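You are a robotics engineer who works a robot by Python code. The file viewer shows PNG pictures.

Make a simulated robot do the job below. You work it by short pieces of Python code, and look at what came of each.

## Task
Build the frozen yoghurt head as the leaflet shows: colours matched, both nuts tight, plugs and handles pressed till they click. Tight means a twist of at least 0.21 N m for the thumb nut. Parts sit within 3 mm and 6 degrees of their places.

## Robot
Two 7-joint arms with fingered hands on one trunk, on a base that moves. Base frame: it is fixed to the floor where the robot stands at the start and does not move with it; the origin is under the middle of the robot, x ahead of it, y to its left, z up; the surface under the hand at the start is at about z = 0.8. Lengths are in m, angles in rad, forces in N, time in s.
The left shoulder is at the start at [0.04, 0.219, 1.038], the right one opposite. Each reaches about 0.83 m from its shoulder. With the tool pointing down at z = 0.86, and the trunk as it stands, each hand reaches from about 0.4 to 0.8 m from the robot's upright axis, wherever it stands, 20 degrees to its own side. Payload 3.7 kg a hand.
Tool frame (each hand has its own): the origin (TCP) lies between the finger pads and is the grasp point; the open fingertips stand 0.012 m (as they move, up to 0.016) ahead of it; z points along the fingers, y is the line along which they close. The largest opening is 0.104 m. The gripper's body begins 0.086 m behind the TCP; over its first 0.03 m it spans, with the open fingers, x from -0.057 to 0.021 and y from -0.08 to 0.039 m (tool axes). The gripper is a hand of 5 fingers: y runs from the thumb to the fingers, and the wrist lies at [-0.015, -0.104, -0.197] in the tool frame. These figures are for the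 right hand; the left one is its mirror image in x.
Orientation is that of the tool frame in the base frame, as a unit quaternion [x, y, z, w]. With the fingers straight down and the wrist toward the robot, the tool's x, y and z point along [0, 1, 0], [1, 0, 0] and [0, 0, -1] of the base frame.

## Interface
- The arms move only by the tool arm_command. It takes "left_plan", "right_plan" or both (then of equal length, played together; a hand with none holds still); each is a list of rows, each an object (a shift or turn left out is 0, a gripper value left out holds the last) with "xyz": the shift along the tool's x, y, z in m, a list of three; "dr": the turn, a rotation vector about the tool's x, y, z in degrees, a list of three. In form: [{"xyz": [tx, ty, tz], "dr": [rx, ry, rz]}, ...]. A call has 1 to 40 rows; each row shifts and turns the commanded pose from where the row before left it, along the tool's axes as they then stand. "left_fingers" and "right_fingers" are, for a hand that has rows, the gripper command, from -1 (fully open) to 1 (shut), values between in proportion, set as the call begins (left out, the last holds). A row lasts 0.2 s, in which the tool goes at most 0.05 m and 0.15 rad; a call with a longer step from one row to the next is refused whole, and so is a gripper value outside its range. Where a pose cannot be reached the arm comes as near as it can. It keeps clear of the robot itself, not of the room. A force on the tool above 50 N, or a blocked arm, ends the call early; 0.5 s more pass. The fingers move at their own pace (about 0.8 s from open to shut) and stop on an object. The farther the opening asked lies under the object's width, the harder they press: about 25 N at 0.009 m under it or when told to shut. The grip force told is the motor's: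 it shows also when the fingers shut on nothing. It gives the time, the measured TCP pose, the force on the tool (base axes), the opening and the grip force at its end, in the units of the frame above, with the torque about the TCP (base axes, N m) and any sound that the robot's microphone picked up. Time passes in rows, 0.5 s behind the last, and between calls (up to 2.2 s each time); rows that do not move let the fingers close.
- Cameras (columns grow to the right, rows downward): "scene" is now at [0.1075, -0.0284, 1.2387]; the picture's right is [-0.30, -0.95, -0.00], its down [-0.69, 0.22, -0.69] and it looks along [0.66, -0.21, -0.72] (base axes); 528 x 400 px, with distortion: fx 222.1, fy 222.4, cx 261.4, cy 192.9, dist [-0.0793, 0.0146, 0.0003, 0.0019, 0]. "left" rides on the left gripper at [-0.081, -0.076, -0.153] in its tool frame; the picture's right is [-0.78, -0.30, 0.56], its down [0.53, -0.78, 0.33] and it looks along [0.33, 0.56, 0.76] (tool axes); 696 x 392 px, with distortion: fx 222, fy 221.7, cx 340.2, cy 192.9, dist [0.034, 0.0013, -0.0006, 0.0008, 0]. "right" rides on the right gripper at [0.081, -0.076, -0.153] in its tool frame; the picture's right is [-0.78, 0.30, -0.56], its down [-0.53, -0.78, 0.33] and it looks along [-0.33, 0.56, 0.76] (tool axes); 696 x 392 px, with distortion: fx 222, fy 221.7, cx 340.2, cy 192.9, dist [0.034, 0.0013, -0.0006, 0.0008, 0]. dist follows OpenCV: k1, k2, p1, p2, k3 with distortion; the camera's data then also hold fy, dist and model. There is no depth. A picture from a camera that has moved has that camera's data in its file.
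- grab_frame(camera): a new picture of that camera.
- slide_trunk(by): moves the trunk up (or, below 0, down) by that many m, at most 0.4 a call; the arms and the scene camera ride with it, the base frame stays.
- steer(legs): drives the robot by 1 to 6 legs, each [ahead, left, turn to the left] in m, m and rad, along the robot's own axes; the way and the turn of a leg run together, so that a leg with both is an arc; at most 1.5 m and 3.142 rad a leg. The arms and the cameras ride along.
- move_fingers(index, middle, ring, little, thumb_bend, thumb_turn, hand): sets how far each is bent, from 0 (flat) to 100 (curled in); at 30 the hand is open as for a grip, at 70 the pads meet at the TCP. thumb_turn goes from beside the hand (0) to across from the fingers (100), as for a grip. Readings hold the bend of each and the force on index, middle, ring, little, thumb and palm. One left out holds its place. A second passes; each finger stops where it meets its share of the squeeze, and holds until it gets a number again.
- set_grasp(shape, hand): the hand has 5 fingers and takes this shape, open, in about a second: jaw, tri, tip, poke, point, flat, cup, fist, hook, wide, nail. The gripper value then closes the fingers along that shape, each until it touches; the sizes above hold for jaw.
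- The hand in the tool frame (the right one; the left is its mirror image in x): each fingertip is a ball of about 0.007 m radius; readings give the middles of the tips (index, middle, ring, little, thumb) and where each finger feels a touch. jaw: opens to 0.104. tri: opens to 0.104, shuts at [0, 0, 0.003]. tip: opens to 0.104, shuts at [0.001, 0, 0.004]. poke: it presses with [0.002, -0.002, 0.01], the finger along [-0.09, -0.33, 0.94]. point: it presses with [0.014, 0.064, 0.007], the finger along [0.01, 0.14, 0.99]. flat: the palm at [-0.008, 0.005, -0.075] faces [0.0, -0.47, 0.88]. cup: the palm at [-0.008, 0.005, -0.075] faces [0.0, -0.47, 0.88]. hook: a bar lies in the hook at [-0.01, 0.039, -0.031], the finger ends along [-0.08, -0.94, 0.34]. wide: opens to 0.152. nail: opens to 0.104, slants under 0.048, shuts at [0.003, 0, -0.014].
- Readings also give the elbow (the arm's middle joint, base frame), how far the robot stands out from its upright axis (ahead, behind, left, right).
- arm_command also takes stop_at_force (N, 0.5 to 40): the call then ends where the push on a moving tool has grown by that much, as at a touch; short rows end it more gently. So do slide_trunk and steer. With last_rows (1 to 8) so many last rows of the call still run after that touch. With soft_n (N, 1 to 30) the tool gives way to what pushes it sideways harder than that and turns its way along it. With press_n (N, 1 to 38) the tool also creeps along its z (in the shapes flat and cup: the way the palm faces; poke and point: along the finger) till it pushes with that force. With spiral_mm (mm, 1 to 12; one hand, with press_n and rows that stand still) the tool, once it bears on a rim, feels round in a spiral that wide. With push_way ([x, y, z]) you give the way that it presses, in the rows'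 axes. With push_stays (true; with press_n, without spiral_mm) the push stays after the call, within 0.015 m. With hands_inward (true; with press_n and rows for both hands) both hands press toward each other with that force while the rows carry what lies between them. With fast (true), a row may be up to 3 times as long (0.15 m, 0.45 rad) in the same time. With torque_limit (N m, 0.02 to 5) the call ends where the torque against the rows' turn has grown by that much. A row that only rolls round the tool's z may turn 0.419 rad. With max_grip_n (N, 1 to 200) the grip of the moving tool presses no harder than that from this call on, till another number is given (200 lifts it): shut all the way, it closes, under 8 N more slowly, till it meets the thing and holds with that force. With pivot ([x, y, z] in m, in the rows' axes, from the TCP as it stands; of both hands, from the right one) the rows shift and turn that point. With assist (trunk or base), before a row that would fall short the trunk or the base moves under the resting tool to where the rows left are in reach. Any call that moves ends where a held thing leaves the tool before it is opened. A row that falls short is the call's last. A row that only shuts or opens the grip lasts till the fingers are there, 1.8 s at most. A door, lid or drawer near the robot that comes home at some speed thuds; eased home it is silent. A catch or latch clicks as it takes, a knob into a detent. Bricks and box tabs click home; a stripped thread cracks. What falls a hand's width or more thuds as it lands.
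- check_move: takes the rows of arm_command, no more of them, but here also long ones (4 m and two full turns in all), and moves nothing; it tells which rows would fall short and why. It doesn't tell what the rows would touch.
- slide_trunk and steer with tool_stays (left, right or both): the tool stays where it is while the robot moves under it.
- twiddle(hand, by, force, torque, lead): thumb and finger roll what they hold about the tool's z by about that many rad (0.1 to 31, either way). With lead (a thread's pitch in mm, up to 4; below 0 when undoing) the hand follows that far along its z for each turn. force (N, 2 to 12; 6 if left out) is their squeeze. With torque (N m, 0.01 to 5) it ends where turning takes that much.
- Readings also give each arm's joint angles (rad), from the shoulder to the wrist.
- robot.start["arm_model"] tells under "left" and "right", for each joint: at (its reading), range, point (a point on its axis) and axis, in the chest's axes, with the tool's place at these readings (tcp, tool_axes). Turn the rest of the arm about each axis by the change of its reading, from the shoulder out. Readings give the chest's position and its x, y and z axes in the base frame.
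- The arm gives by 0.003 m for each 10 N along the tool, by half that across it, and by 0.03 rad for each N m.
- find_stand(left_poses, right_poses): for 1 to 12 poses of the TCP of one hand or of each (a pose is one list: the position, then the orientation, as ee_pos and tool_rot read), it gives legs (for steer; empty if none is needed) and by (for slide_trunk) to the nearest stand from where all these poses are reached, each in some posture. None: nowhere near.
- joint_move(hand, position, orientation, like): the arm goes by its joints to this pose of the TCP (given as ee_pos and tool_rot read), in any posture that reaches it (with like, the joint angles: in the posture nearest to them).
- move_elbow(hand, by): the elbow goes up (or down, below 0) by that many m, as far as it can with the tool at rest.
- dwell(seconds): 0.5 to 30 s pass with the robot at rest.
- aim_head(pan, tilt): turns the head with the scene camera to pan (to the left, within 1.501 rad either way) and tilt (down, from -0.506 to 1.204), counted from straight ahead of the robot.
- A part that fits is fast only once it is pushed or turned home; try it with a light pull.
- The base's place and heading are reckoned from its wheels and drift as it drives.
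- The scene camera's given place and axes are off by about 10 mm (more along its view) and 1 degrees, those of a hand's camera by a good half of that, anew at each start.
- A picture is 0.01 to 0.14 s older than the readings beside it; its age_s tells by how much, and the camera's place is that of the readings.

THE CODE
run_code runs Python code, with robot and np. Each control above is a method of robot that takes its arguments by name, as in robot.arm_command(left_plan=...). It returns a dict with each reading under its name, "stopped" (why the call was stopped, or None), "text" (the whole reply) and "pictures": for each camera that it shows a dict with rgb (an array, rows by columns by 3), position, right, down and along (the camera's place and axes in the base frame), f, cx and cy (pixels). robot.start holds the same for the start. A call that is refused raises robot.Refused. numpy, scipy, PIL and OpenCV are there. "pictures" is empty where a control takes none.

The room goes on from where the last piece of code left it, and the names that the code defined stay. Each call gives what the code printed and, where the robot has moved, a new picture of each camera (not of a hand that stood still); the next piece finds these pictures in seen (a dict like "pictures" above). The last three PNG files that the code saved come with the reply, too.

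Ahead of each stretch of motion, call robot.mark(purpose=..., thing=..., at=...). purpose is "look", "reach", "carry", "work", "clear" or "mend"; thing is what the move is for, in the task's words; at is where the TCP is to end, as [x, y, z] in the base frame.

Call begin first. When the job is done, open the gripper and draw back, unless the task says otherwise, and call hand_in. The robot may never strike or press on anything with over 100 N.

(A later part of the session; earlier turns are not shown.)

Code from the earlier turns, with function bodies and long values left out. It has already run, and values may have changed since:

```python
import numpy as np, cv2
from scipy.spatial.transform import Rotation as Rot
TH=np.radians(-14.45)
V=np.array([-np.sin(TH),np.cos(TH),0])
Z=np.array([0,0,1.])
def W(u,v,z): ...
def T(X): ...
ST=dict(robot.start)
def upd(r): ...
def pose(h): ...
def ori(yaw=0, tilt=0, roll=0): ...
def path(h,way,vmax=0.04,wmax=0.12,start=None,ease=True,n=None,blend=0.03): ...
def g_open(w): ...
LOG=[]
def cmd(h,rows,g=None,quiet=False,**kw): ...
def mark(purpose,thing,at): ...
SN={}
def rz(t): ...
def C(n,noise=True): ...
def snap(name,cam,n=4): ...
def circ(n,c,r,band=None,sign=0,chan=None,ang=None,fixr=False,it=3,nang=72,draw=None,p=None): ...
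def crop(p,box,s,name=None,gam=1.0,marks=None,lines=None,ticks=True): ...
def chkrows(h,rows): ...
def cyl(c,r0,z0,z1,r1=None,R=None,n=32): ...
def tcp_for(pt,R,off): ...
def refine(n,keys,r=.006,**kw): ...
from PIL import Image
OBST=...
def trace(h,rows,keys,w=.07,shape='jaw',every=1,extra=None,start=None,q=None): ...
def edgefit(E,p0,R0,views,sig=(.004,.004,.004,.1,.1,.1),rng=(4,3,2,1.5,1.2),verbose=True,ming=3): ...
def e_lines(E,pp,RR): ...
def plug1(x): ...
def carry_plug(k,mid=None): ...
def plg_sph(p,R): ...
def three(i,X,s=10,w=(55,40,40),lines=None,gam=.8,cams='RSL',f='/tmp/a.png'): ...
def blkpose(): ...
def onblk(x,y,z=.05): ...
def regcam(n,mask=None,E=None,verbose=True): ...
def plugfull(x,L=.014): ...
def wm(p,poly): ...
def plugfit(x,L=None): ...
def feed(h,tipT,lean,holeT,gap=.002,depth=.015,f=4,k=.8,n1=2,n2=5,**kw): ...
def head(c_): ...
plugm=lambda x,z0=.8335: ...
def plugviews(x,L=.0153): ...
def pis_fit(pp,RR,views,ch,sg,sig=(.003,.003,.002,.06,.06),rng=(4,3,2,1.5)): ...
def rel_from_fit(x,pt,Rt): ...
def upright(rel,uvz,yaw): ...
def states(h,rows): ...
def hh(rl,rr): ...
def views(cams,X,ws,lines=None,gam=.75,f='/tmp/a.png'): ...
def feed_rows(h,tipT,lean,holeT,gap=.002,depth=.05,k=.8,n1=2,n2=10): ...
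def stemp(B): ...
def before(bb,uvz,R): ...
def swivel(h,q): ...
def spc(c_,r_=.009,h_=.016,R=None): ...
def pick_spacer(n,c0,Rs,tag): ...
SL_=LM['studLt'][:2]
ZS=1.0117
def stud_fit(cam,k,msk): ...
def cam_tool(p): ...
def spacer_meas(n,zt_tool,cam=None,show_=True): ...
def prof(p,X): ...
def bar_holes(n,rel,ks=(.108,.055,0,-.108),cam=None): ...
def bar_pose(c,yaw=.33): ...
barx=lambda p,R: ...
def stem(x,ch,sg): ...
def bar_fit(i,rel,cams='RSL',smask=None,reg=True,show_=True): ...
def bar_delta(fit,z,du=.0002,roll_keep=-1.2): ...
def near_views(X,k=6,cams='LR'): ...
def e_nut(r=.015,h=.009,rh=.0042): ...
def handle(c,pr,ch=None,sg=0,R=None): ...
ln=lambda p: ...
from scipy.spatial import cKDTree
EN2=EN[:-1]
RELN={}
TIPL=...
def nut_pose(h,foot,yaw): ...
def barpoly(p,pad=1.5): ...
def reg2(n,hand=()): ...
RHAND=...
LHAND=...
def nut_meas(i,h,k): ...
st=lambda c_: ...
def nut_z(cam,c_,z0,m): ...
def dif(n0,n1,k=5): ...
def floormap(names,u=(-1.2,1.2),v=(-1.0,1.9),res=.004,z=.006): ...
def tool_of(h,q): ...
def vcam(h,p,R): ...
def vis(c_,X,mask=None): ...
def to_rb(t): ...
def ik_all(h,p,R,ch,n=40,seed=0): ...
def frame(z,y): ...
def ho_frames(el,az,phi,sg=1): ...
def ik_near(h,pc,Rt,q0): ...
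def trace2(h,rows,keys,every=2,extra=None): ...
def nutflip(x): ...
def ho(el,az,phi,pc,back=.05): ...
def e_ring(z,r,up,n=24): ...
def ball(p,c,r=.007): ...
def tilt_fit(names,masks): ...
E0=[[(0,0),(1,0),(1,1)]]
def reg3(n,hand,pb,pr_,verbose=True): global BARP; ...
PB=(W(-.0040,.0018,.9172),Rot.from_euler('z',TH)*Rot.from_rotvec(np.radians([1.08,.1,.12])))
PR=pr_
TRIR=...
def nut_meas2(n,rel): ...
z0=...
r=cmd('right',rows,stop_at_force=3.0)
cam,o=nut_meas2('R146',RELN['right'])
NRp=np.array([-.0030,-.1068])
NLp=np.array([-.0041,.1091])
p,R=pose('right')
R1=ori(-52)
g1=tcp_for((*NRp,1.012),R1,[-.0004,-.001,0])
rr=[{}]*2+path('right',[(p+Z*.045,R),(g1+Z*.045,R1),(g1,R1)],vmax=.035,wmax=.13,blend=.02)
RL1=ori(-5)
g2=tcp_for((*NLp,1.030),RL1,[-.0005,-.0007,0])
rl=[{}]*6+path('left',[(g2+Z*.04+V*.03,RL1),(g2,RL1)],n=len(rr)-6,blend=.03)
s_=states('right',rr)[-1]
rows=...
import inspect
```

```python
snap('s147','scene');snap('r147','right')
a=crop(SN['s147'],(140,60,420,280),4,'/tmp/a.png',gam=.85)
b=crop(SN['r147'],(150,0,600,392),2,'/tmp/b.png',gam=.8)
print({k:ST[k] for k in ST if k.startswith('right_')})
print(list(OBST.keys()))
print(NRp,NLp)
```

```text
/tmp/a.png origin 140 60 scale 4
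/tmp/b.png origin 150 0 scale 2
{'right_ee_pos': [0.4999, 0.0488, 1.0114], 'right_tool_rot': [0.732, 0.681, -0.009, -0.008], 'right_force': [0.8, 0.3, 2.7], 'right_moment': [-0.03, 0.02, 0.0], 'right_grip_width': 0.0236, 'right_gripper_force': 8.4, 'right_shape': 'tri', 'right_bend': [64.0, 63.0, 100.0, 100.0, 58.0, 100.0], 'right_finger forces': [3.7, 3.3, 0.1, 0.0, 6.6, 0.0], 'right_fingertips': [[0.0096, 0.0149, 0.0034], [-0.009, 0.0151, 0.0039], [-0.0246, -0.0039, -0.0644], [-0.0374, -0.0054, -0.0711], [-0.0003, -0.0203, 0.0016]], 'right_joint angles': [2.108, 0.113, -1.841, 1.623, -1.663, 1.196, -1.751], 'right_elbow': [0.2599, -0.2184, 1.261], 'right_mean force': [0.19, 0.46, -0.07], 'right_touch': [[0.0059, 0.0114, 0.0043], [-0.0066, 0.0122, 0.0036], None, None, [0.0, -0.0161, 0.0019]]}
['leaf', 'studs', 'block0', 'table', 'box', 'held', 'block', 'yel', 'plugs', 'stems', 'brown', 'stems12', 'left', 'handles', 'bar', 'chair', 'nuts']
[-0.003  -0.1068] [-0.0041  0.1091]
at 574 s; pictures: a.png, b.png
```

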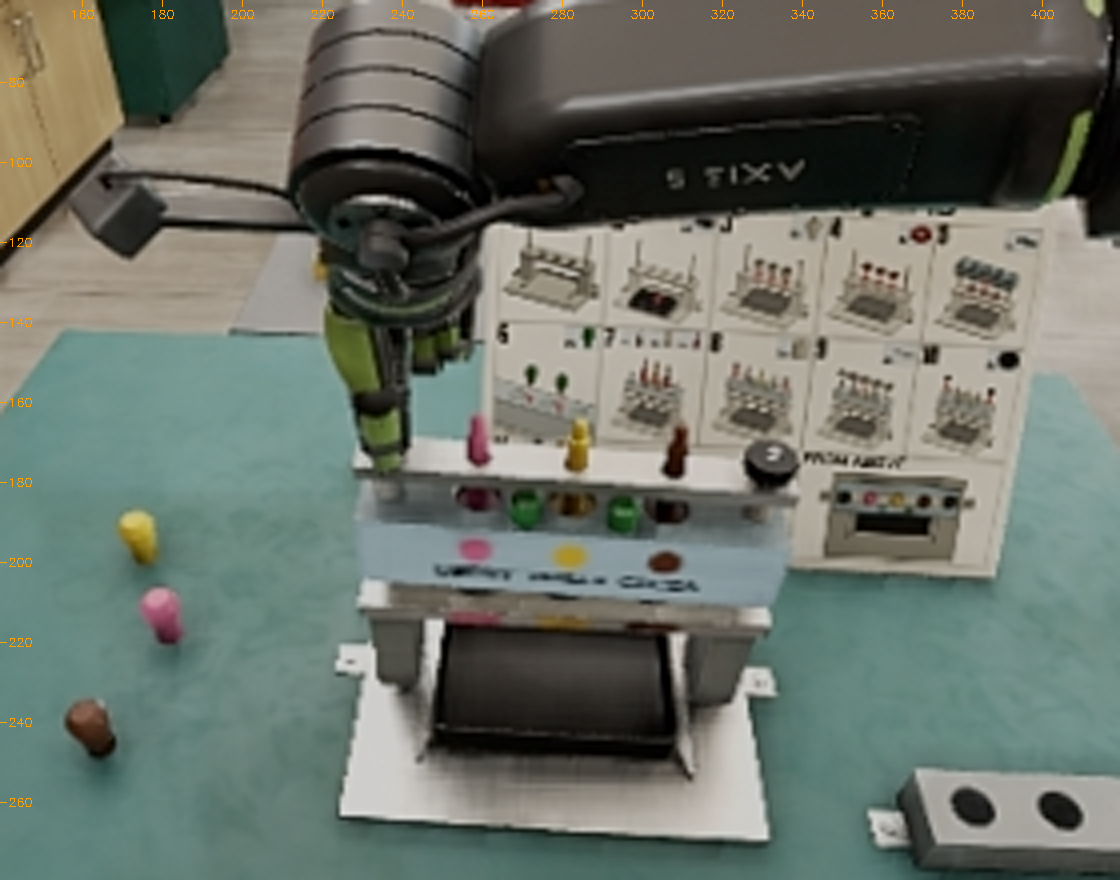

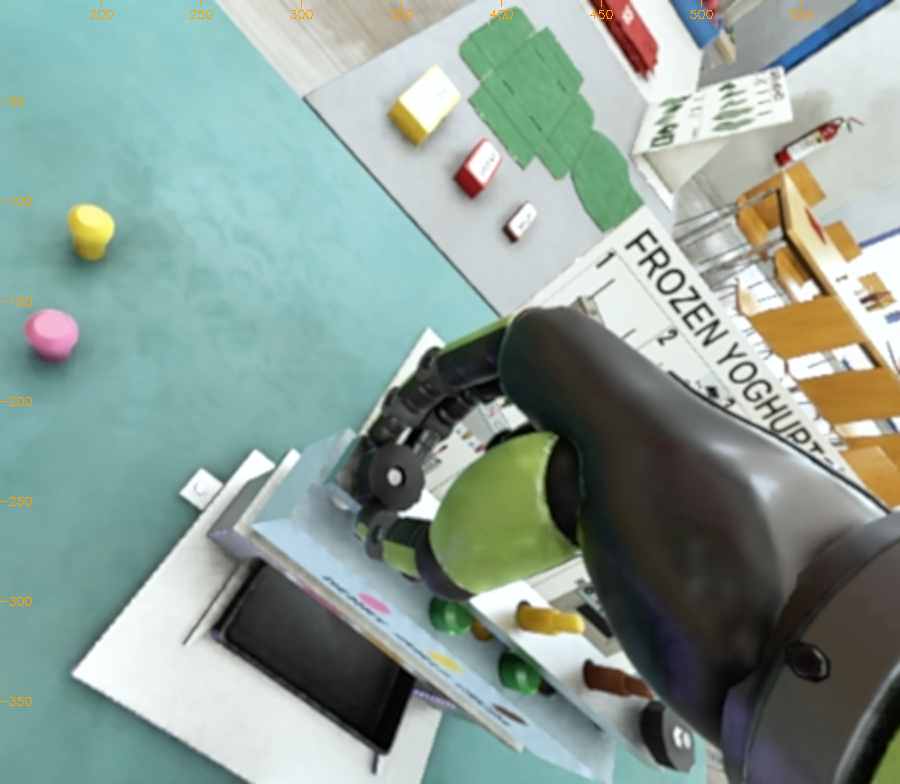

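```python
def circ3(P):
    P=np.array(P)[:,:2];A=np.c_[2*P,np.ones(3)];s=np.linalg.solve(A,(P**2).sum(1));return s[:2],np.sqrt(s[2]+s[:2]@s[:2])
def grip_c(h):
    t=[x for x in ST[h+'_touch'] if x is not None];f=ST[h+'_fingertips']
    print('touch',circ3(t) if len(t)==3 else t,'tips',circ3([f[0],f[1],f[4]]))
    return circ3([f[0],f[1],f[4]])[0]
def yaw_of(h):
    R=pose(h)[1];y=rz(-TH)@R.apply([0,1,0]);return np.degrees(np.arctan2(y[1],y[0]))
def roll_rows(h,deg,n,lead=.0021,du=0,dv=0):
    # turn about the vertical through the pivot (deg>0 clockwise from above), following the lead
    R=pose(h)[1];ax=R.inv().apply(-Z);d=ax*lead*deg/360/n
    return [dict(xyz=[float(x) for x in d],dr=[float(x) for x in ax*deg/n])]*n
c=grip_c('right');print(yaw_of('right'))
rows=roll_rows('right',62,8)
print(chkrows('right',rows))
trace('right',rows,['stems','bar','leaf'],w=.046,shape='tri',every=2)
p,R=states('right',rows)[-1]
import types
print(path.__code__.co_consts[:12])
print(np.round([T(s[0]) for s in states('right',rr)],4))
```

```text
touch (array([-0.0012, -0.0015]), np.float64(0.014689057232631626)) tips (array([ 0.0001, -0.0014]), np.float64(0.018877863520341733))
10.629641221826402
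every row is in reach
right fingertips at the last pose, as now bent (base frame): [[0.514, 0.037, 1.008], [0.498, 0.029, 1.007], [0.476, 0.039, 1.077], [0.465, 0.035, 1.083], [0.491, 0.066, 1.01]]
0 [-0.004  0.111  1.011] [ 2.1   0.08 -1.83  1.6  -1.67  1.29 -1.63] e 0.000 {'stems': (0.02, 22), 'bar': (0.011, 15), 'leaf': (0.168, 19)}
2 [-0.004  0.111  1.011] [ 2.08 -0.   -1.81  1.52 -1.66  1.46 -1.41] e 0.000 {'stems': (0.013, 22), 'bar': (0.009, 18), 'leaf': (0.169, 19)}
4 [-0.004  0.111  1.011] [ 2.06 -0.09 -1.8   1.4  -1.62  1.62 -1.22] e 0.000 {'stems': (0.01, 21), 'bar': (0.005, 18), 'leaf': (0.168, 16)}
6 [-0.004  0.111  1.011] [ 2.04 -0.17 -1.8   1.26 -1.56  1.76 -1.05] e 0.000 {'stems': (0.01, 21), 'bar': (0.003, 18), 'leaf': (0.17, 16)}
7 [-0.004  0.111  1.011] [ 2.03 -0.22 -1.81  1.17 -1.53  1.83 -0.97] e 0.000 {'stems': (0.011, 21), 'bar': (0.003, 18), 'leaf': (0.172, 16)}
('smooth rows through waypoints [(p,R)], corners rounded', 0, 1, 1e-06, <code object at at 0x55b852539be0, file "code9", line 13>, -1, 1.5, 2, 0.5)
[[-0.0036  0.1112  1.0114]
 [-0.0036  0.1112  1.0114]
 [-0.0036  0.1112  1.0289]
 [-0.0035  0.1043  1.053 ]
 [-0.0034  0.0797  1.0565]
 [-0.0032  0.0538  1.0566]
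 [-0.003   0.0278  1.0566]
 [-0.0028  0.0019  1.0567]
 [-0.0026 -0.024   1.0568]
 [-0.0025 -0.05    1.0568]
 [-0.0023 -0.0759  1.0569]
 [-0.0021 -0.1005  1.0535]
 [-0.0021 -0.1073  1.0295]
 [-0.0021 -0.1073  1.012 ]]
at 574 s; pictures: scene
```

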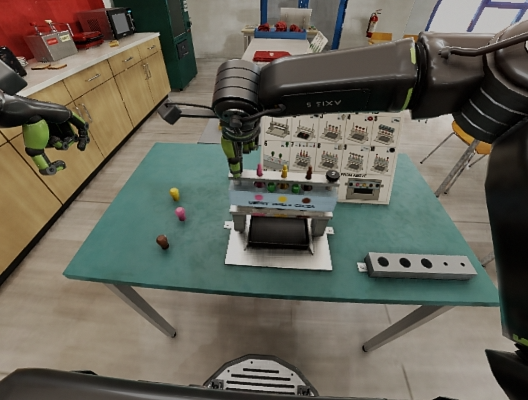

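```python
mark('work','left thumb nut',pose('right')[0])
r=cmd('right',roll_rows('right',60,4),None,pivot=[0,-.0014,0],torque_limit=.15)
print(yaw_of('right'),T(pose('right')[0]));grip_c('right')
snap('r148','right');crop(SN['r148'],(280,140,480,340),4,'/tmp/a.png',gam=.7)
```

```text
right T [-0.0044  0.1081  1.0119] F [1.6, 2.0, 1.9] M [-0.03, 0.03, -0.01] w 0.0231 gf 8.6 ff [3.9, 2.1, 0.1, 0.1, 5.7, 0.0]
stopped: None | time: 575.6 | right joints allow a turn about the tool's z of: [0.349, -1.92]
-49.22158549533696 [-0.0044  0.1081  1.0119]
touch (array([ 0.0004, -0.0009]), np.float64(0.01467264451220149)) tips (array([ 0.0009, -0.0016]), np.float64(0.019470971732988514))
/tmp/a.png origin 280 140 scale 4
at 576 s; pictures: scene, right, a.png
```

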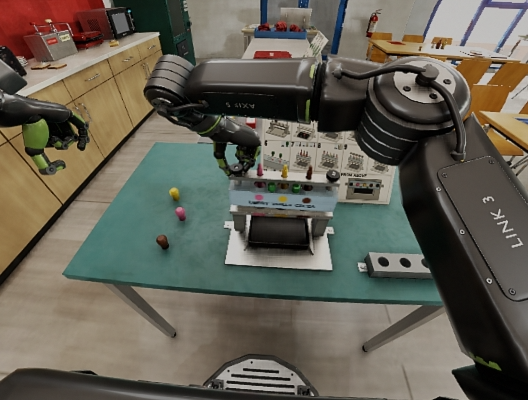

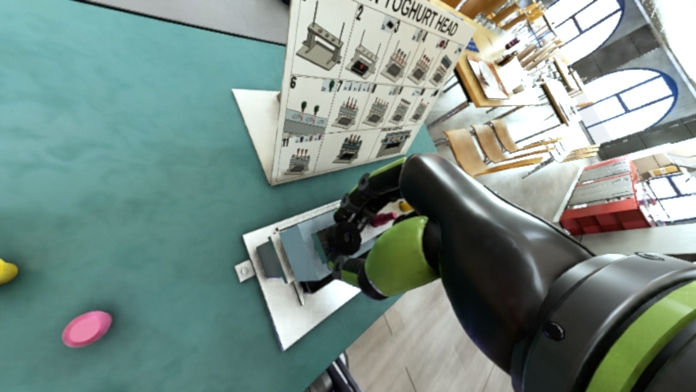

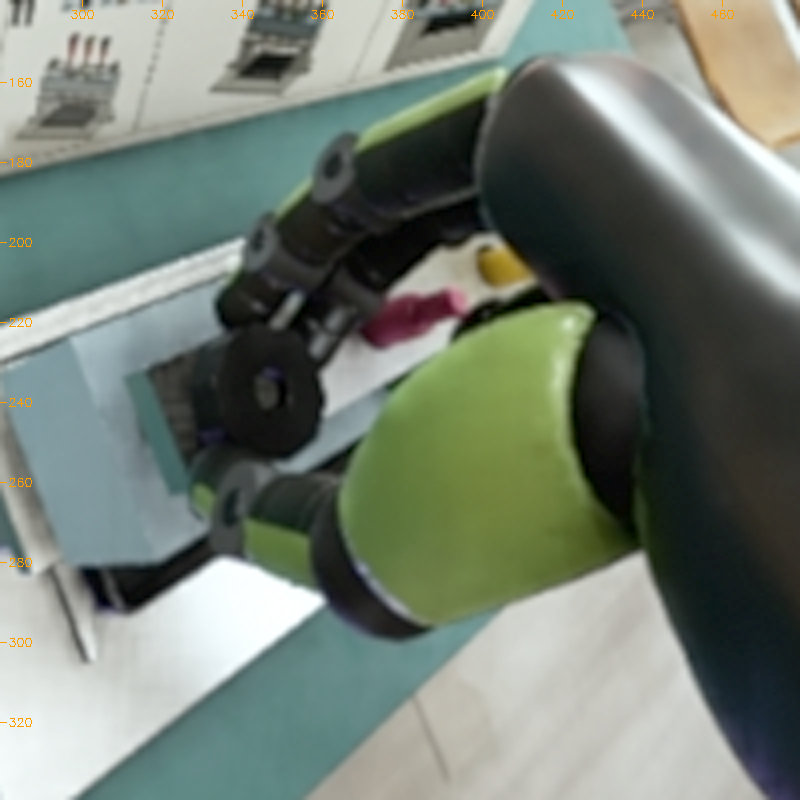

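```python
for i,r_ in enumerate(LOG):
    t=r_.get('text','')
    if 'roll' in t and ('stroke' in t or 'rolled' in t):
        print(i,r_.get('time'),{k:r_[k] for k in r_ if k.startswith('right_') and k not in('right_elbow',)}, np.round(T(np.array(r_['right_ee_pos'])),4))
        print(t[:600]);print()
print(ST['left_fingertips'],ST['left_shape'])
```

```text
[[-0.0008, 0.0284, -0.0138], [0.008, -0.0044, -0.0466], [0.0249, -0.0067, -0.0545], [0.0362, -0.0082, -0.0613], [-0.001, -0.029, -0.0151]] nail
at 576 s; pictures: none, as the robot has not moved
```

```python
print(len(LOG))
for i,r_ in enumerate(LOG):
    try:
        if r_.get('right_shape') in('nail','tip') :
            p=T(np.array(r_['right_ee_pos']))
            if abs(p[1]+.107)<.01 and abs(p[0])<.02: print(i,r_.get('time'),r_['right_shape'],np.round(p,4),r_['right_grip_width'],r_['right_fingertips'][0],r_['right_fingertips'][4],r_['right_touch'],r_['right_moment'],r_['right_force'],r_.get('stopped'))
    except Exception as e: print(i,e)
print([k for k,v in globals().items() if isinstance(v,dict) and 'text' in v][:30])
```

```text
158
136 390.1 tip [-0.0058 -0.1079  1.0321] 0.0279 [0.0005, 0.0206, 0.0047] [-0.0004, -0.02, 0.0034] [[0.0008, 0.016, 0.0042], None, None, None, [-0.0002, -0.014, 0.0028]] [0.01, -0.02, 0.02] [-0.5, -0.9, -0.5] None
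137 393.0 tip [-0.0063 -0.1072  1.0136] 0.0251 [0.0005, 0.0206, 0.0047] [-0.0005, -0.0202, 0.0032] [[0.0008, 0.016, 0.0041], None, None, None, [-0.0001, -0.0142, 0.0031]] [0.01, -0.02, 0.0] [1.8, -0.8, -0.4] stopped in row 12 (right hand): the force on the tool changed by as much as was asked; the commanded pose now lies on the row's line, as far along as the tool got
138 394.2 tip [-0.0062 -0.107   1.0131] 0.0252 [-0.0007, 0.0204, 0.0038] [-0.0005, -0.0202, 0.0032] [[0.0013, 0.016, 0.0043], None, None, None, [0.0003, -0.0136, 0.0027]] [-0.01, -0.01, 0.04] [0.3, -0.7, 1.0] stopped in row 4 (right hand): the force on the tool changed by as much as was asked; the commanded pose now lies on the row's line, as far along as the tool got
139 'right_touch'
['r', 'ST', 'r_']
at 576 s; pictures: none, as the robot has not moved
```

```python
p,R=pose('right');Rg=ori(-52);tg=tcp_for((*NRp,1.008),Rg,[0,-.001,0])
pT=T(p)
rr=[dict(xyz=[0,0,0])]*2+path('right',[(W(pT[0],pT[1],1.057),R),(tg+Z*.049,Rg),(tg,Rg)],vmax=.035,blend=.02)
print(len(rr),np.round([T(s[0]) for s in states('right',rr)],4))
print(chkrows('right',rr))
trace('right',rr,['stems','bar','leaf','nuts'],w=.046,shape='tri',every=1)
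```

```text
12 [[-0.0044  0.1081  1.0119]
 [-0.0044  0.1081  1.0119]
 [-0.0044  0.1081  1.0291]
 [-0.0044  0.0993  1.0547]
 [-0.004   0.0672  1.057 ]
 [-0.0037  0.0328  1.057 ]
 [-0.0034 -0.0017  1.057 ]
 [-0.0031 -0.0361  1.057 ]
 [-0.0027 -0.0705  1.057 ]
 [-0.0024 -0.1012  1.0532]
 [-0.0024 -0.1076  1.0252]
 [-0.0024 -0.1076  1.008 ]]
every row is in reach
right fingertips at the last pose, as now bent (base frame): [[0.46, -0.174, 1.002], [0.444, -0.181, 1.002], [0.421, -0.169, 1.071], [0.41, -0.173, 1.077], [0.437, -0.144, 1.003]]
0 [-0.004  0.108  1.012] [ 1.98 -0.18 -1.72  1.21 -1.63  1.88 -0.99] e 0.000 {'stems': (0.01, 21), 'bar': (0.004, 18), 'leaf': (0.173, 16), 'nuts': (0.007, 12)}
1 [-0.004  0.108  1.012] [ 1.98 -0.18 -1.72  1.21 -1.63  1.88 -0.99] e 0.000 {'stems': (0.01, 21), 'bar': (0.004, 18), 'leaf': (0.173, 16), 'nuts': (0.007, 12)}
2 [-0.004  0.108  1.029] [ 2.   -0.18 -1.7   1.19 -1.62  1.9  -1.01] e 0.000 {'stems': (0.014, 18), 'bar': (0.021, 18), 'leaf': (0.181, 16), 'nuts': (0.01, 15)}
3 [-0.004  0.099  1.055] [ 2.04 -0.16 -1.68  1.18 -1.6   1.93 -1.05] e 0.000 {'stems': (0.02, 18), 'bar': (0.046, 18), 'leaf': (0.193, 15), 'nuts': (0.03, 12)}
4 [-0.004  0.067  1.057] [ 2.06 -0.06 -1.69  1.31 -1.59  1.93 -1.02] e 0.000 {'stems': (0.024, 18), 'bar': (0.049, 18), 'leaf': (0.194, 15), 'nuts': (0.033, 12)}
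5 [-0.004  0.033  1.057] [ 2.07  0.05 -1.71  1.42 -1.58  1.91 -1.01] e 0.000 {'stems': (0.019, 18), 'bar': (0.049, 18), 'leaf': (0.194, 15), 'nuts': (0.049, 12)}
6 [-0.003 -0.002  1.057] [ 2.09  0.15 -1.73  1.52 -1.58  1.9  -1.01] e 0.000 {'stems': (0.026, 18), 'bar': (0.049, 18), 'leaf': (0.194, 15), 'nuts': (0.068, 18)}
7 [-0.003 -0.036  1.057] [ 2.12  0.25 -1.76  1.61 -1.58  1.88 -1.01] e 0.000 {'stems': (0.021, 18), 'bar': (0.049, 18), 'leaf': (0.194, 15), 'nuts': (0.044, 18)}
8 [-0.003 -0.071  1.057] [ 2.14  0.34 -1.79  1.68 -1.58  1.86 -1.03] e 0.000 {'stems': (0.024, 12), 'bar': (0.049, 18), 'leaf': (0.194, 15), 'nuts': (0.035, 18)}
9 [-0.002 -0.101  1.053] [ 2.17  0.43 -1.84  1.74 -1.59  1.83 -1.05] e 0.000 {'stems': (0.028, 12), 'bar': (0.046, 18), 'leaf': (0.192, 15), 'nuts': (0.033, 18)}
10 [-0.002 -0.108  1.025] [ 2.13  0.45 -1.87  1.79 -1.63  1.79 -1.01] e 0.000 {'stems': (0.022, 13), 'bar': (0.02, 12), 'leaf': (0.178, 15), 'nuts': (0.012, 12)}
11 [-0.002 -0.108  1.008] [ 2.1   0.45 -1.89  1.81 -1.65  1.77 -0.98] e 0.000 {'stems': (0.019, 13), 'bar': (0.003, 12), 'leaf': (0.169, 15), 'nuts': (0.006, 12)}
at 576 s; pictures: scene
```

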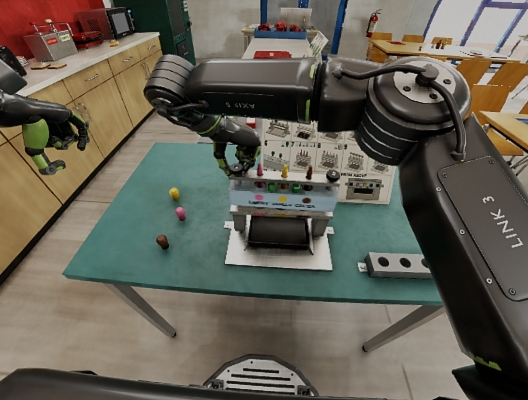

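```python
rr=[dict(xyz=[0,0,0])]*2+path('right',[(W(pT[0],pT[1],1.057),R),(tg+Z*.049,Rg),(tg,Rg)],vmax=.028,blend=.018)
mark('reach','right thumb nut',tg)
r=cmd('right',rr,g_open(.046))
snap('r149','right');snap('s149','scene')
cam=reg3('r149',RHAND,PB,PR);pt,Rt=cam_tool(cam);print('tcp by cam',np.round(T(pt),4))
views([cam],W(*NRp,1.005),[70],lambda p:[circ(W(*NRp,1.0073),.015)] if False else None,gam=.7)
print(ST['right_fingertips'])
```

```text
right T [-0.0004 -0.1084  1.0071] F [-0.2, 0.0, -0.3] M [-0.01, -0.01, -0.01] w 0.0458 gf 0.1 ff [0.1, 0.0, 0.0, 0.1, 0.0, 0.0]
stopped: None | time: 579.8 | right joints allow a turn about the tool's z of: [4.538, -1.745]
r149 shift [ 1.4  0.9 -0.5] rot [ 0.    0.   -0.05]
tcp by cam [-0.0003 -0.1086  1.0073]
origin 274 170 scale 4; 
[[0.0093, 0.0296, 0.0034], [-0.009, 0.0306, 0.0038], [-0.0244, -0.0068, -0.0559], [-0.0369, -0.0085, -0.0619], [0.0007, -0.0315, 0.0029]]
at 580 s; pictures: scene, right, a.png
```

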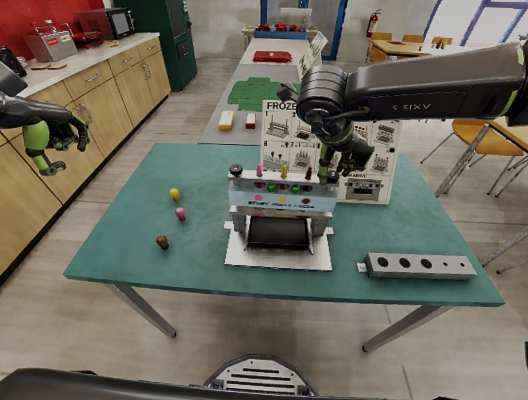

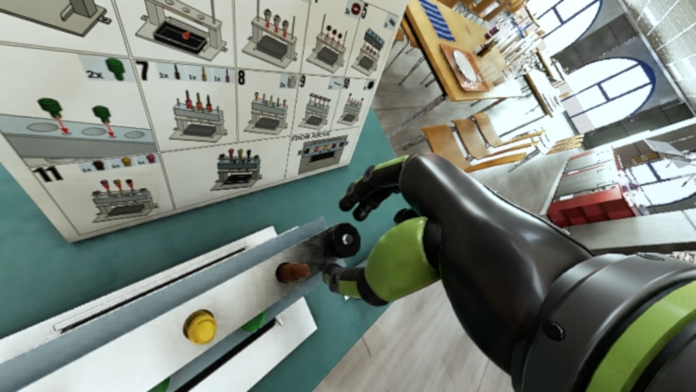

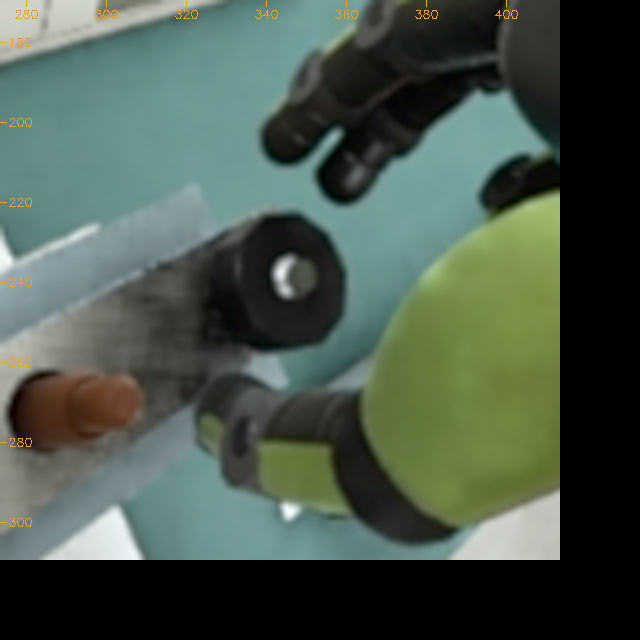

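```python
e_=edgefit(EN2,W(*NRp,1.0073),Rot.from_euler('z',TH),[wm(cam,TRIR)],sig=(.002,.002,.0005,.002,.002,.3),rng=(3,2,1.5,1.2),ming=1.5)
print(np.round(T(e_[0]),4),np.round(Rt.inv().apply(e_[0]-pt),4))
for ph in (12,24):
    e_=edgefit(EN2,W(*NRp,1.0073),Rot.from_euler('z',TH+np.radians(ph)),[wm(cam,TRIR)],sig=(.002,.002,.0005,.002,.002,.3),rng=(3,2,1.5,1.2),ming=1.5)
    print(np.round(T(e_[0]),4),np.round(Rt.inv().apply(e_[0]-pt),4))
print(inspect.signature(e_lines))
views([cam],W(*NRp,1.005),[50],lambda p:e_lines(EN2,*e_,p),gam=.6)
```

```text
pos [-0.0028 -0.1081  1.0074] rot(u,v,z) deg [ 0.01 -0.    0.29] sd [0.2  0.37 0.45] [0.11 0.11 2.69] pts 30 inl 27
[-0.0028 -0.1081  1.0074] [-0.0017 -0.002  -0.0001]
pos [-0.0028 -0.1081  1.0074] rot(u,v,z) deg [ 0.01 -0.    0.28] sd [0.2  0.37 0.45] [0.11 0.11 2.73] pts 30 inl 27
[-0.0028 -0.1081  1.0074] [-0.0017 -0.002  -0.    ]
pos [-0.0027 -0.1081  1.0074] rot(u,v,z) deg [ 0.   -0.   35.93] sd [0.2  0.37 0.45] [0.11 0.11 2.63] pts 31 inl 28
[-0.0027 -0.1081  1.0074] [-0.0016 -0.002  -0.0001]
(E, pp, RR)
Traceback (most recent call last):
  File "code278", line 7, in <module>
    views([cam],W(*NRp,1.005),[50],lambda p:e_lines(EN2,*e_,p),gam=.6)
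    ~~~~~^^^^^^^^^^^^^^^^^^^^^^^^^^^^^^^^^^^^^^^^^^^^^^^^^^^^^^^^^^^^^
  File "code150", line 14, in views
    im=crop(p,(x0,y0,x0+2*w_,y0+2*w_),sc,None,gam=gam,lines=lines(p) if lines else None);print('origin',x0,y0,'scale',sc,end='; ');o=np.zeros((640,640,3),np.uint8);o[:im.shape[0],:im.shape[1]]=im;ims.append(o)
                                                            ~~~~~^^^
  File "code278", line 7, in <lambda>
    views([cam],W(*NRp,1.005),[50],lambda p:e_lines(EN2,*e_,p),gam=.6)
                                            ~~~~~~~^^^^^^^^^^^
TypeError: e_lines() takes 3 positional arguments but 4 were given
at 580 s; pictures: none, as the robot has not moved
```

```python
mark('mend','right thumb nut',pose('right')[0])
r=cmd('right',[dict(xyz=[0,0,0])]*2,1,max_grip_n=20)
cR=grip_c('right');print(ST['right_touch'])
rows=roll_rows('right',-97,7);print(chkrows('right',rows))
```

```text
right T [-0.0027 -0.1085  1.0077] F [-1.6, 0.6, 0.1] M [0.01, 0.01, 0.02] w 0.0195 gf 16.6 ff [7.4, 7.6, 0.0, 0.0, 15.2, 0.1]
stopped: None | time: 581.9 | right joints allow a turn about the tool's z of: [4.538, -1.745]
touch (array([ 0.0006, -0.0026]), np.float64(0.015097578003845443)) tips (array([-0.0007, -0.0022]), np.float64(0.019852843677840737))
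[[0.0077, 0.0107, 0.004], [-0.0076, 0.0101, 0.0039], None, None, [0.0006, -0.0177, 0.0028]]
every row is in reach
right fingertips at the last pose, as now bent (base frame): [[0.454, -0.148, 1.003], [0.463, -0.163, 1.003], [0.452, -0.188, 1.07], [0.457, -0.197, 1.075], [0.427, -0.174, 1.004]]
at 582 s; pictures: scene, right
```

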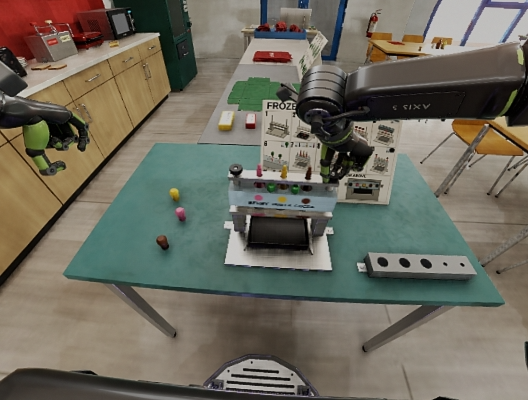

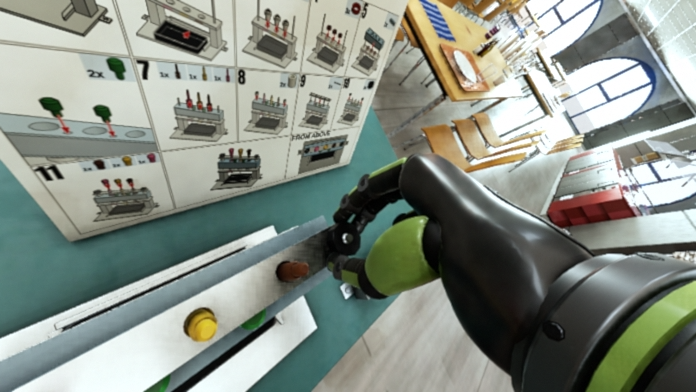

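```python
r=cmd('right',roll_rows('right',-95,7),None,pivot=[0,-.0018,0],torque_limit=.6)
print(yaw_of('right'),r.get('heard'));cR=grip_c('right')
snap('r150','right');snap('s150','scene')
crop(SN['s150'],(200,120,380,240),6,'/tmp/a.png',gam=.85)
```

```text
right T [-0.0025 -0.106   1.0078] F [-1.4, -0.7, -1.7] M [0.01, 0.01, -0.08] w 0.0179 gf 19.4 ff [9.3, 9.2, 0.0, 0.1, 18.5, 0.0]
stopped: None | time: 583.8 | right joints allow a turn about the tool's z of: [6.109, 0.0]
42.66154881930635 None
touch (array([ 0.0011, -0.0021]), np.float64(0.014481681384315373)) tips (array([ 0.0008, -0.0032]), np.float64(0.019234580138357753))
/tmp/a.png origin 200 120 scale 6
at 584 s; pictures: scene, right, a.png
```

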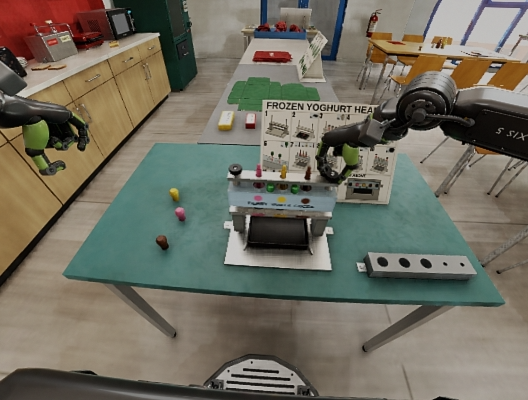

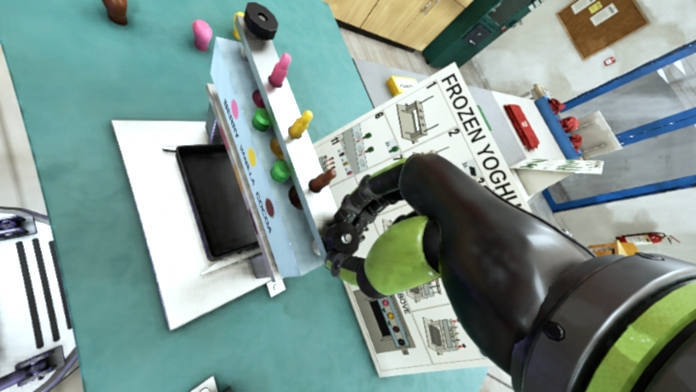

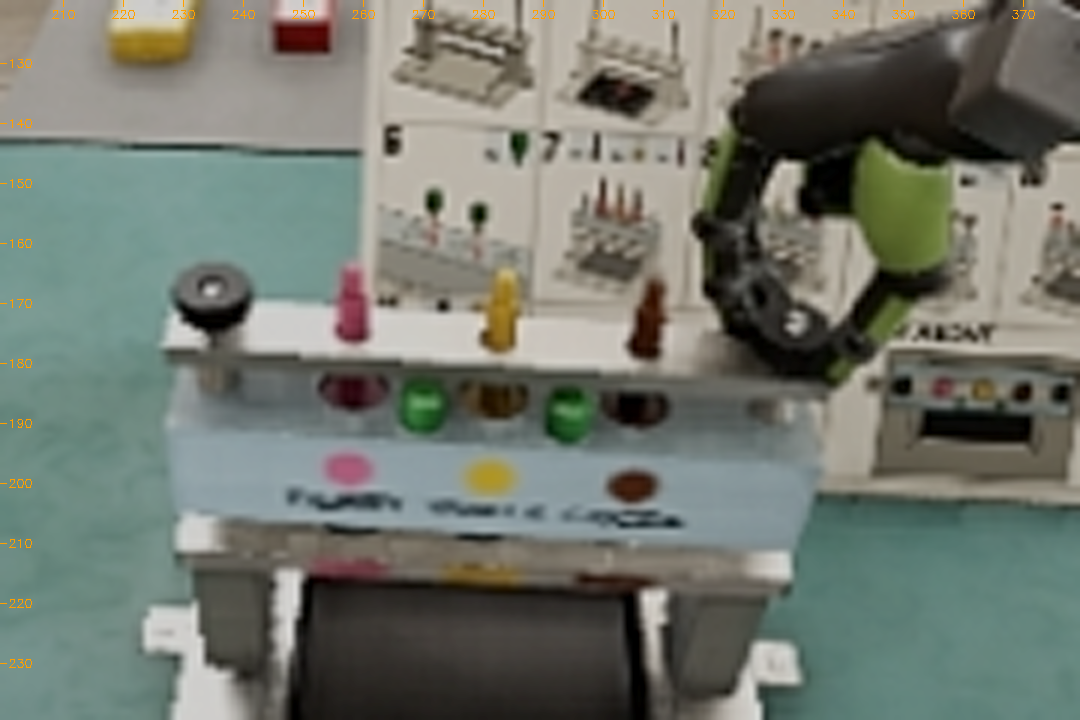

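```python
refine('r150',[]);refine('s150',[])
print(E0)
pb2,pr2=tilt_fit(['r150'],[RHAND])
pb3,pr3=tilt_fit(['s150'],[E0])
pb4,pr4=tilt_fit(['s149'],[E0])
a=crop(SN['s149'],(215,150,345,230),8,None,gam=.85);b=crop(SN['s150'],(215,150,345,230),8,None,gam=.85)
Image.fromarray(np.vstack([a,b])).save('/tmp/a.png')
crop(SN['r150'],(190,0,390,300),4,'/tmp/b.png',gam=.8)
```

```text
r150 refined on 8 [-0.6 -0.3  0.  -0.3  0.4 -0.4]
s150 refined on 14 [ 0.1 -0.1 -0.2 -0.2  0.2 -0.2]
[[(0, 0), (1, 0), (1, 1)]]
pos [-0.0041  0.0019  0.9163] rot(u,v,z) deg [ 0.69 -0.21  0.27] sd [0.11 0.09 0.23] [0.13 0.1  0.06] pts 182 inl 171
pos [-0.0051  0.0006  0.9967] rot(u,v,z) deg [-0.6  -0.14 89.72] sd [0.37 0.19 0.49] [0.17 0.38 0.13] pts 226 inl 198
block top at studs L,R [np.float64(0.9676), np.float64(0.965)] bar top L,R [np.float64(0.9961), np.float64(0.9972)]
pos [-0.0046  0.0016  0.9172] rot(u,v,z) deg [ 0.52 -0.62  0.15] sd [0.45 0.26 0.52] [0.31 0.28 0.29] pts 236 inl 215
pos [-0.0045  0.0016  0.9949] rot(u,v,z) deg [-2.14 -2.17 89.77] sd [0.69 0.28 0.61] [0.48 0.54 0.55] pts 268 inl 243
block top at studs L,R [np.float64(0.9682), np.float64(0.9662)] bar top L,R [np.float64(0.995), np.float64(0.9949)]
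pos [-0.0045  0.0018  0.9178] rot(u,v,z) deg [ 1.33 -0.24  0.2 ] sd [0.44 0.27 0.52] [0.31 0.27 0.31] pts 246 inl 226
pos [-0.0032  0.001   0.9951] rot(u,v,z) deg [-0.73 -3.11 90.74] sd [0.74 0.28 0.65] [0.46 0.52 0.52] pts 263 inl 236
block top at studs L,R [np.float64(0.9703), np.float64(0.9653)] bar top L,R [np.float64(0.9979), np.float64(0.9923)]
/tmp/b.png origin 190 0 scale 4
at 584 s; pictures: a.png, b.png
```

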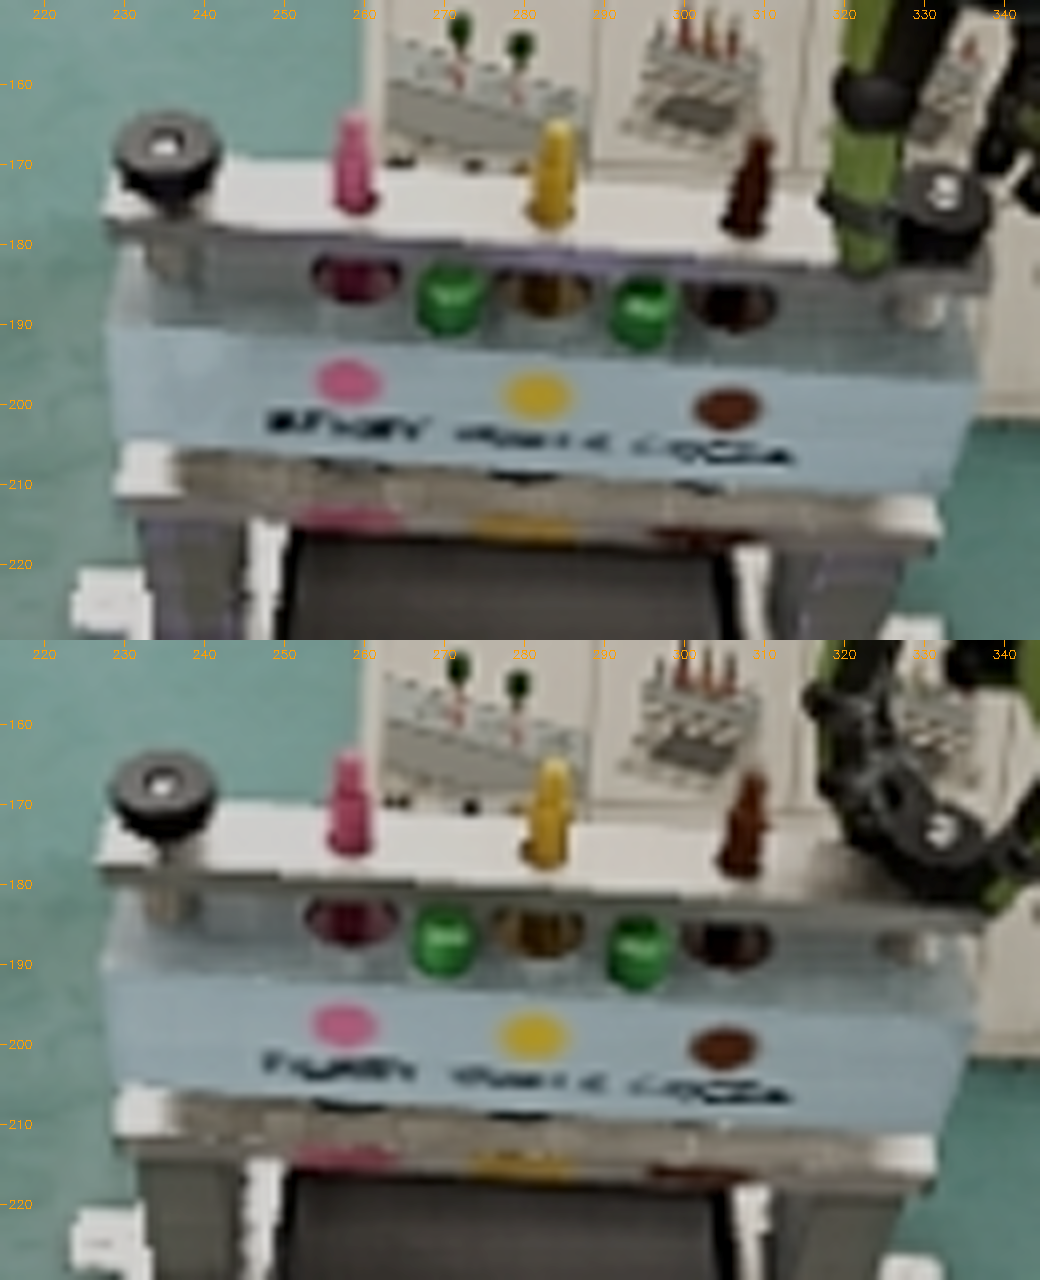

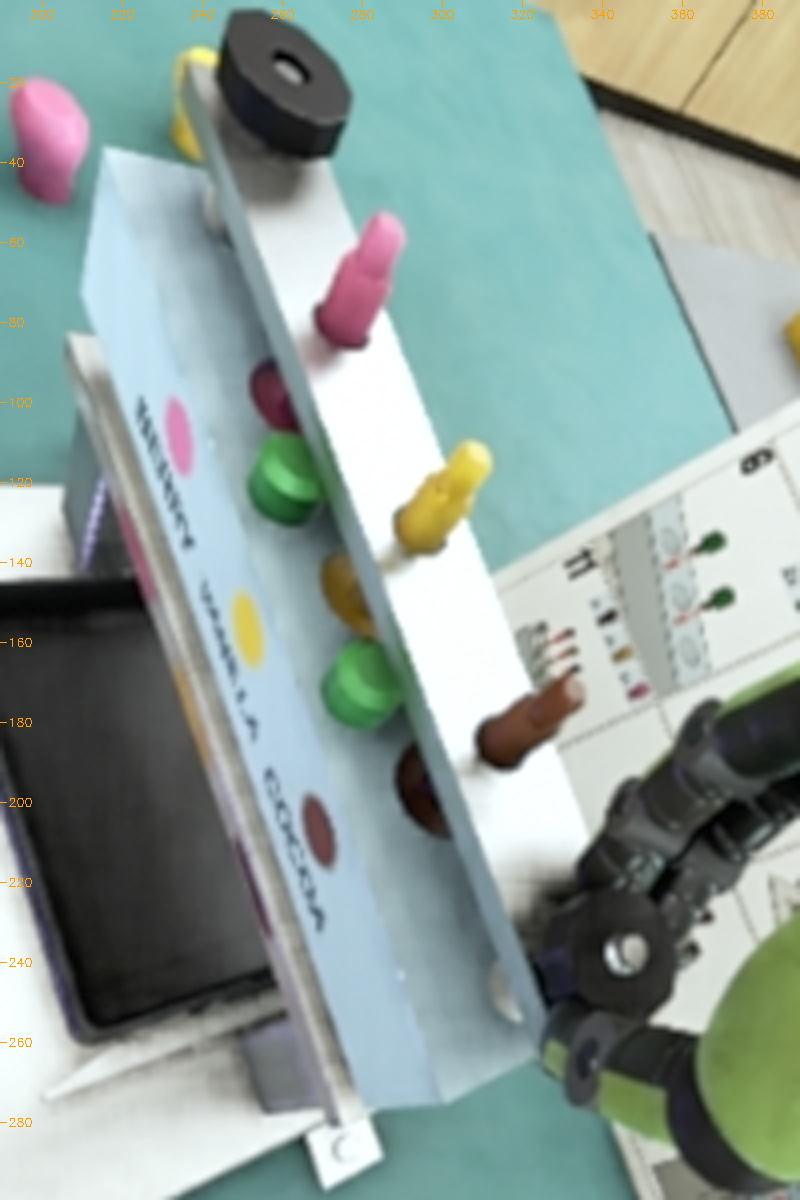

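```python
Rl=ori(-10);tl=tcp_for((*NLp,1.0135),Rl,[0,0,0])
mark('reach','left thumb nut',tl)
r=upd(robot.set_grasp(shape='tip',hand='left'));print(r['stopped'],r['left_fingertips'])
pl,Rl0=pose('left')
rl=path('left',[(tl+Z*.045,Rl),(tl,Rl)],vmax=.035,blend=.02)
print(len(rl),chkrows('left',rl))
trace('left',rl,['stems','bar','leaf','nuts','handles'],w=.046,shape='tri',every=1)
hh(rl,[dict(xyz=[0,0,0])]*len(rl))
```

```text
None [[-0.0002, 0.0577, 0.0015], [0.008, -0.0044, -0.0466], [0.0249, -0.0067, -0.0545], [0.0362, -0.0082, -0.0613], [-0.0009, -0.0579, 0.0017]]
11 every row is in reach
left fingertips at the last pose, as now bent (base frame): [[0.554, 0.023, 1.012], [0.5, 0.056, 1.061], [0.504, 0.073, 1.069], [0.508, 0.083, 1.076], [0.446, 0.072, 1.012]]
0 [-0.097  0.372  1.088] [ 1.38  1.31 -0.64  2.1   1.46 -1.76  0.68] e 0.000 {'stems': (0.306, 15), 'bar': (0.249, 15), 'leaf': (0.408, 16), 'nuts': (0.248, 15), 'handles': (0.239, 15)}
1 [-0.086  0.34   1.084] [ 1.41  1.2  -0.68  2.12  1.42 -1.79  0.75] e 0.000 {'stems': (0.272, 15), 'bar': (0.216, 15), 'leaf': (0.377, 16), 'nuts': (0.213, 15), 'handles': (0.232, 15)}
2 [-0.074  0.308  1.081] [ 1.43  1.09 -0.71  2.12  1.37 -1.83  0.81] e 0.000 {'stems': (0.238, 15), 'bar': (0.183, 15), 'leaf': (0.346, 16), 'nuts': (0.18, 15), 'handles': (0.229, 12)}
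3 [-0.063  0.276  1.077] [ 1.43  0.98 -0.74  2.11  1.32 -1.86  0.86] e 0.000 {'stems': (0.203, 15), 'bar': (0.151, 15), 'leaf': (0.317, 16), 'nuts': (0.146, 15), 'handles': (0.225, 18)}
4 [-0.052  0.243  1.074] [ 1.44  0.87 -0.76  2.09  1.26 -1.89  0.9 ] e 0.000 {'stems': (0.17, 15), 'bar': (0.121, 15), 'leaf': (0.288, 16), 'nuts': (0.114, 15), 'handles': (0.222, 18)}
5 [-0.04   0.211  1.07 ] [ 1.44  0.76 -0.79  2.06  1.2  -1.9   0.92] e 0.000 {'stems': (0.136, 15), 'bar': (0.093, 15), 'leaf': (0.261, 16), 'nuts': (0.082, 15), 'handles': (0.224, 18)}
6 [-0.029  0.179  1.066] [ 1.44  0.65 -0.82  2.02  1.14 -1.91  0.94] e 0.000 {'stems': (0.104, 15), 'bar': (0.07, 15), 'leaf': (0.236, 16), 'nuts': (0.055, 15), 'handles': (0.225, 34)}
7 [-0.018  0.147  1.063] [ 1.45  0.55 -0.85  1.96  1.08 -1.91  0.94] e 0.000 {'stems': (0.073, 15), 'bar': (0.055, 15), 'leaf': (0.214, 16), 'nuts': (0.037, 15), 'handles': (0.208, 34)}
8 [-0.007  0.117  1.057] [ 1.44  0.46 -0.88  1.9   1.03 -1.9   0.94] e 0.000 {'stems': (0.048, 15), 'bar': (0.05, 15), 'leaf': (0.196, 16), 'nuts': (0.03, 15), 'handles': (0.195, 34)}
9 [-0.004  0.109  1.031] [ 1.38  0.46 -0.9   1.92  0.97 -1.87  0.95] e 0.000 {'stems': (0.036, 15), 'bar': (0.026, 15), 'leaf': (0.179, 16), 'nuts': (0.011, 18), 'handles': (0.178, 34)}
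10 [-0.004  0.109  1.014] [ 1.34  0.47 -0.92  1.95  0.94 -1.84  0.95] e 0.000 {'stems': (0.033, 15), 'bar': (0.011, 15), 'leaf': (0.17, 16), 'nuts': (0.008, 12), 'handles': (0.168, 34)}
hand to hand [0.34 0.31 0.28 0.25 0.22 0.19 0.16 0.13 0.1  0.09 0.08]
at 585 s; pictures: scene, left
```

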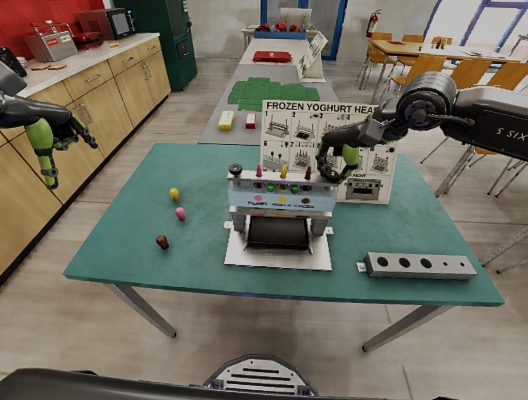

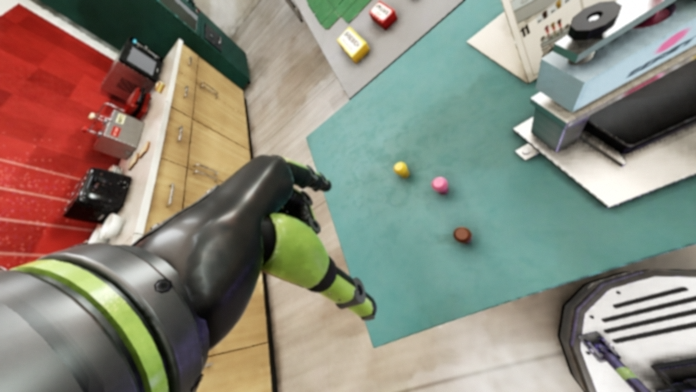

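```python
r=cmd('left',rl,g_open(.046))
snap('l151','left');snap('r151','right')
camL=reg3('l151',LHAND,pb2,PR);pt,Rt=cam_tool(camL);print('tcp by cam',np.round(T(pt),4))
for ph in (0,18):
    e_=edgefit(EN2,W(*NLp,1.0141),Rot.from_euler('z',TH+np.radians(ph)),[wm(camL,TIPL)],sig=(.002,.002,.0005,.002,.002,.3),rng=(3,2,1.5,1.2),ming=1.5)
    print(np.round(T(e_[0]),4),np.round(Rt.inv().apply(e_[0]-pt),4))
views([camL],W(*NLp,1.01),[60],lambda p:e_lines(EN2,*e_),gam=.65)
print(ST['left_fingertips'])
```

```text
left T [-0.0029  0.1108  1.0149] F [-0.1, 0.2, -0.3] M [0.0, 0.0, 0.02] w 0.045 gf 0.2 ff [0.0, 0.1, 0.0, 0.0, 0.0, 0.0]
stopped: None | time: 590.2 | left joints allow a turn about the tool's z of: [3.142, -2.618]
l151 shift [ 0.9  1.2 -0. ] rot [-0.01 -0.15 -0.08]
tcp by cam [-0.0032  0.1104  1.0147]
pos [-0.0043  0.1089  1.0139] rot(u,v,z) deg [-0.    0.    5.68] sd [0.39 0.22 0.47] [0.11 0.11 3.15] pts 25 inl 21
[-0.0043  0.1089  1.0139] [-0.0016 -0.0008  0.0008]
pos [-0.0043  0.1087  1.0139] rot(u,v,z) deg [-0.    0.01 27.01] sd [0.38 0.27 0.46] [0.11 0.11 3.37] pts 22 inl 17
[-0.0043  0.1087  1.0139] [-0.0019 -0.0008  0.0008]
origin 283 175 scale 5; 
[[0.0006, 0.0298, 0.0043], [0.0089, -0.0037, -0.0476], [0.0249, -0.0067, -0.0545], [0.0365, -0.0087, -0.0616], [-0.0005, -0.0308, 0.0034]]
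at 590 s; pictures: scene, left, a.png
```

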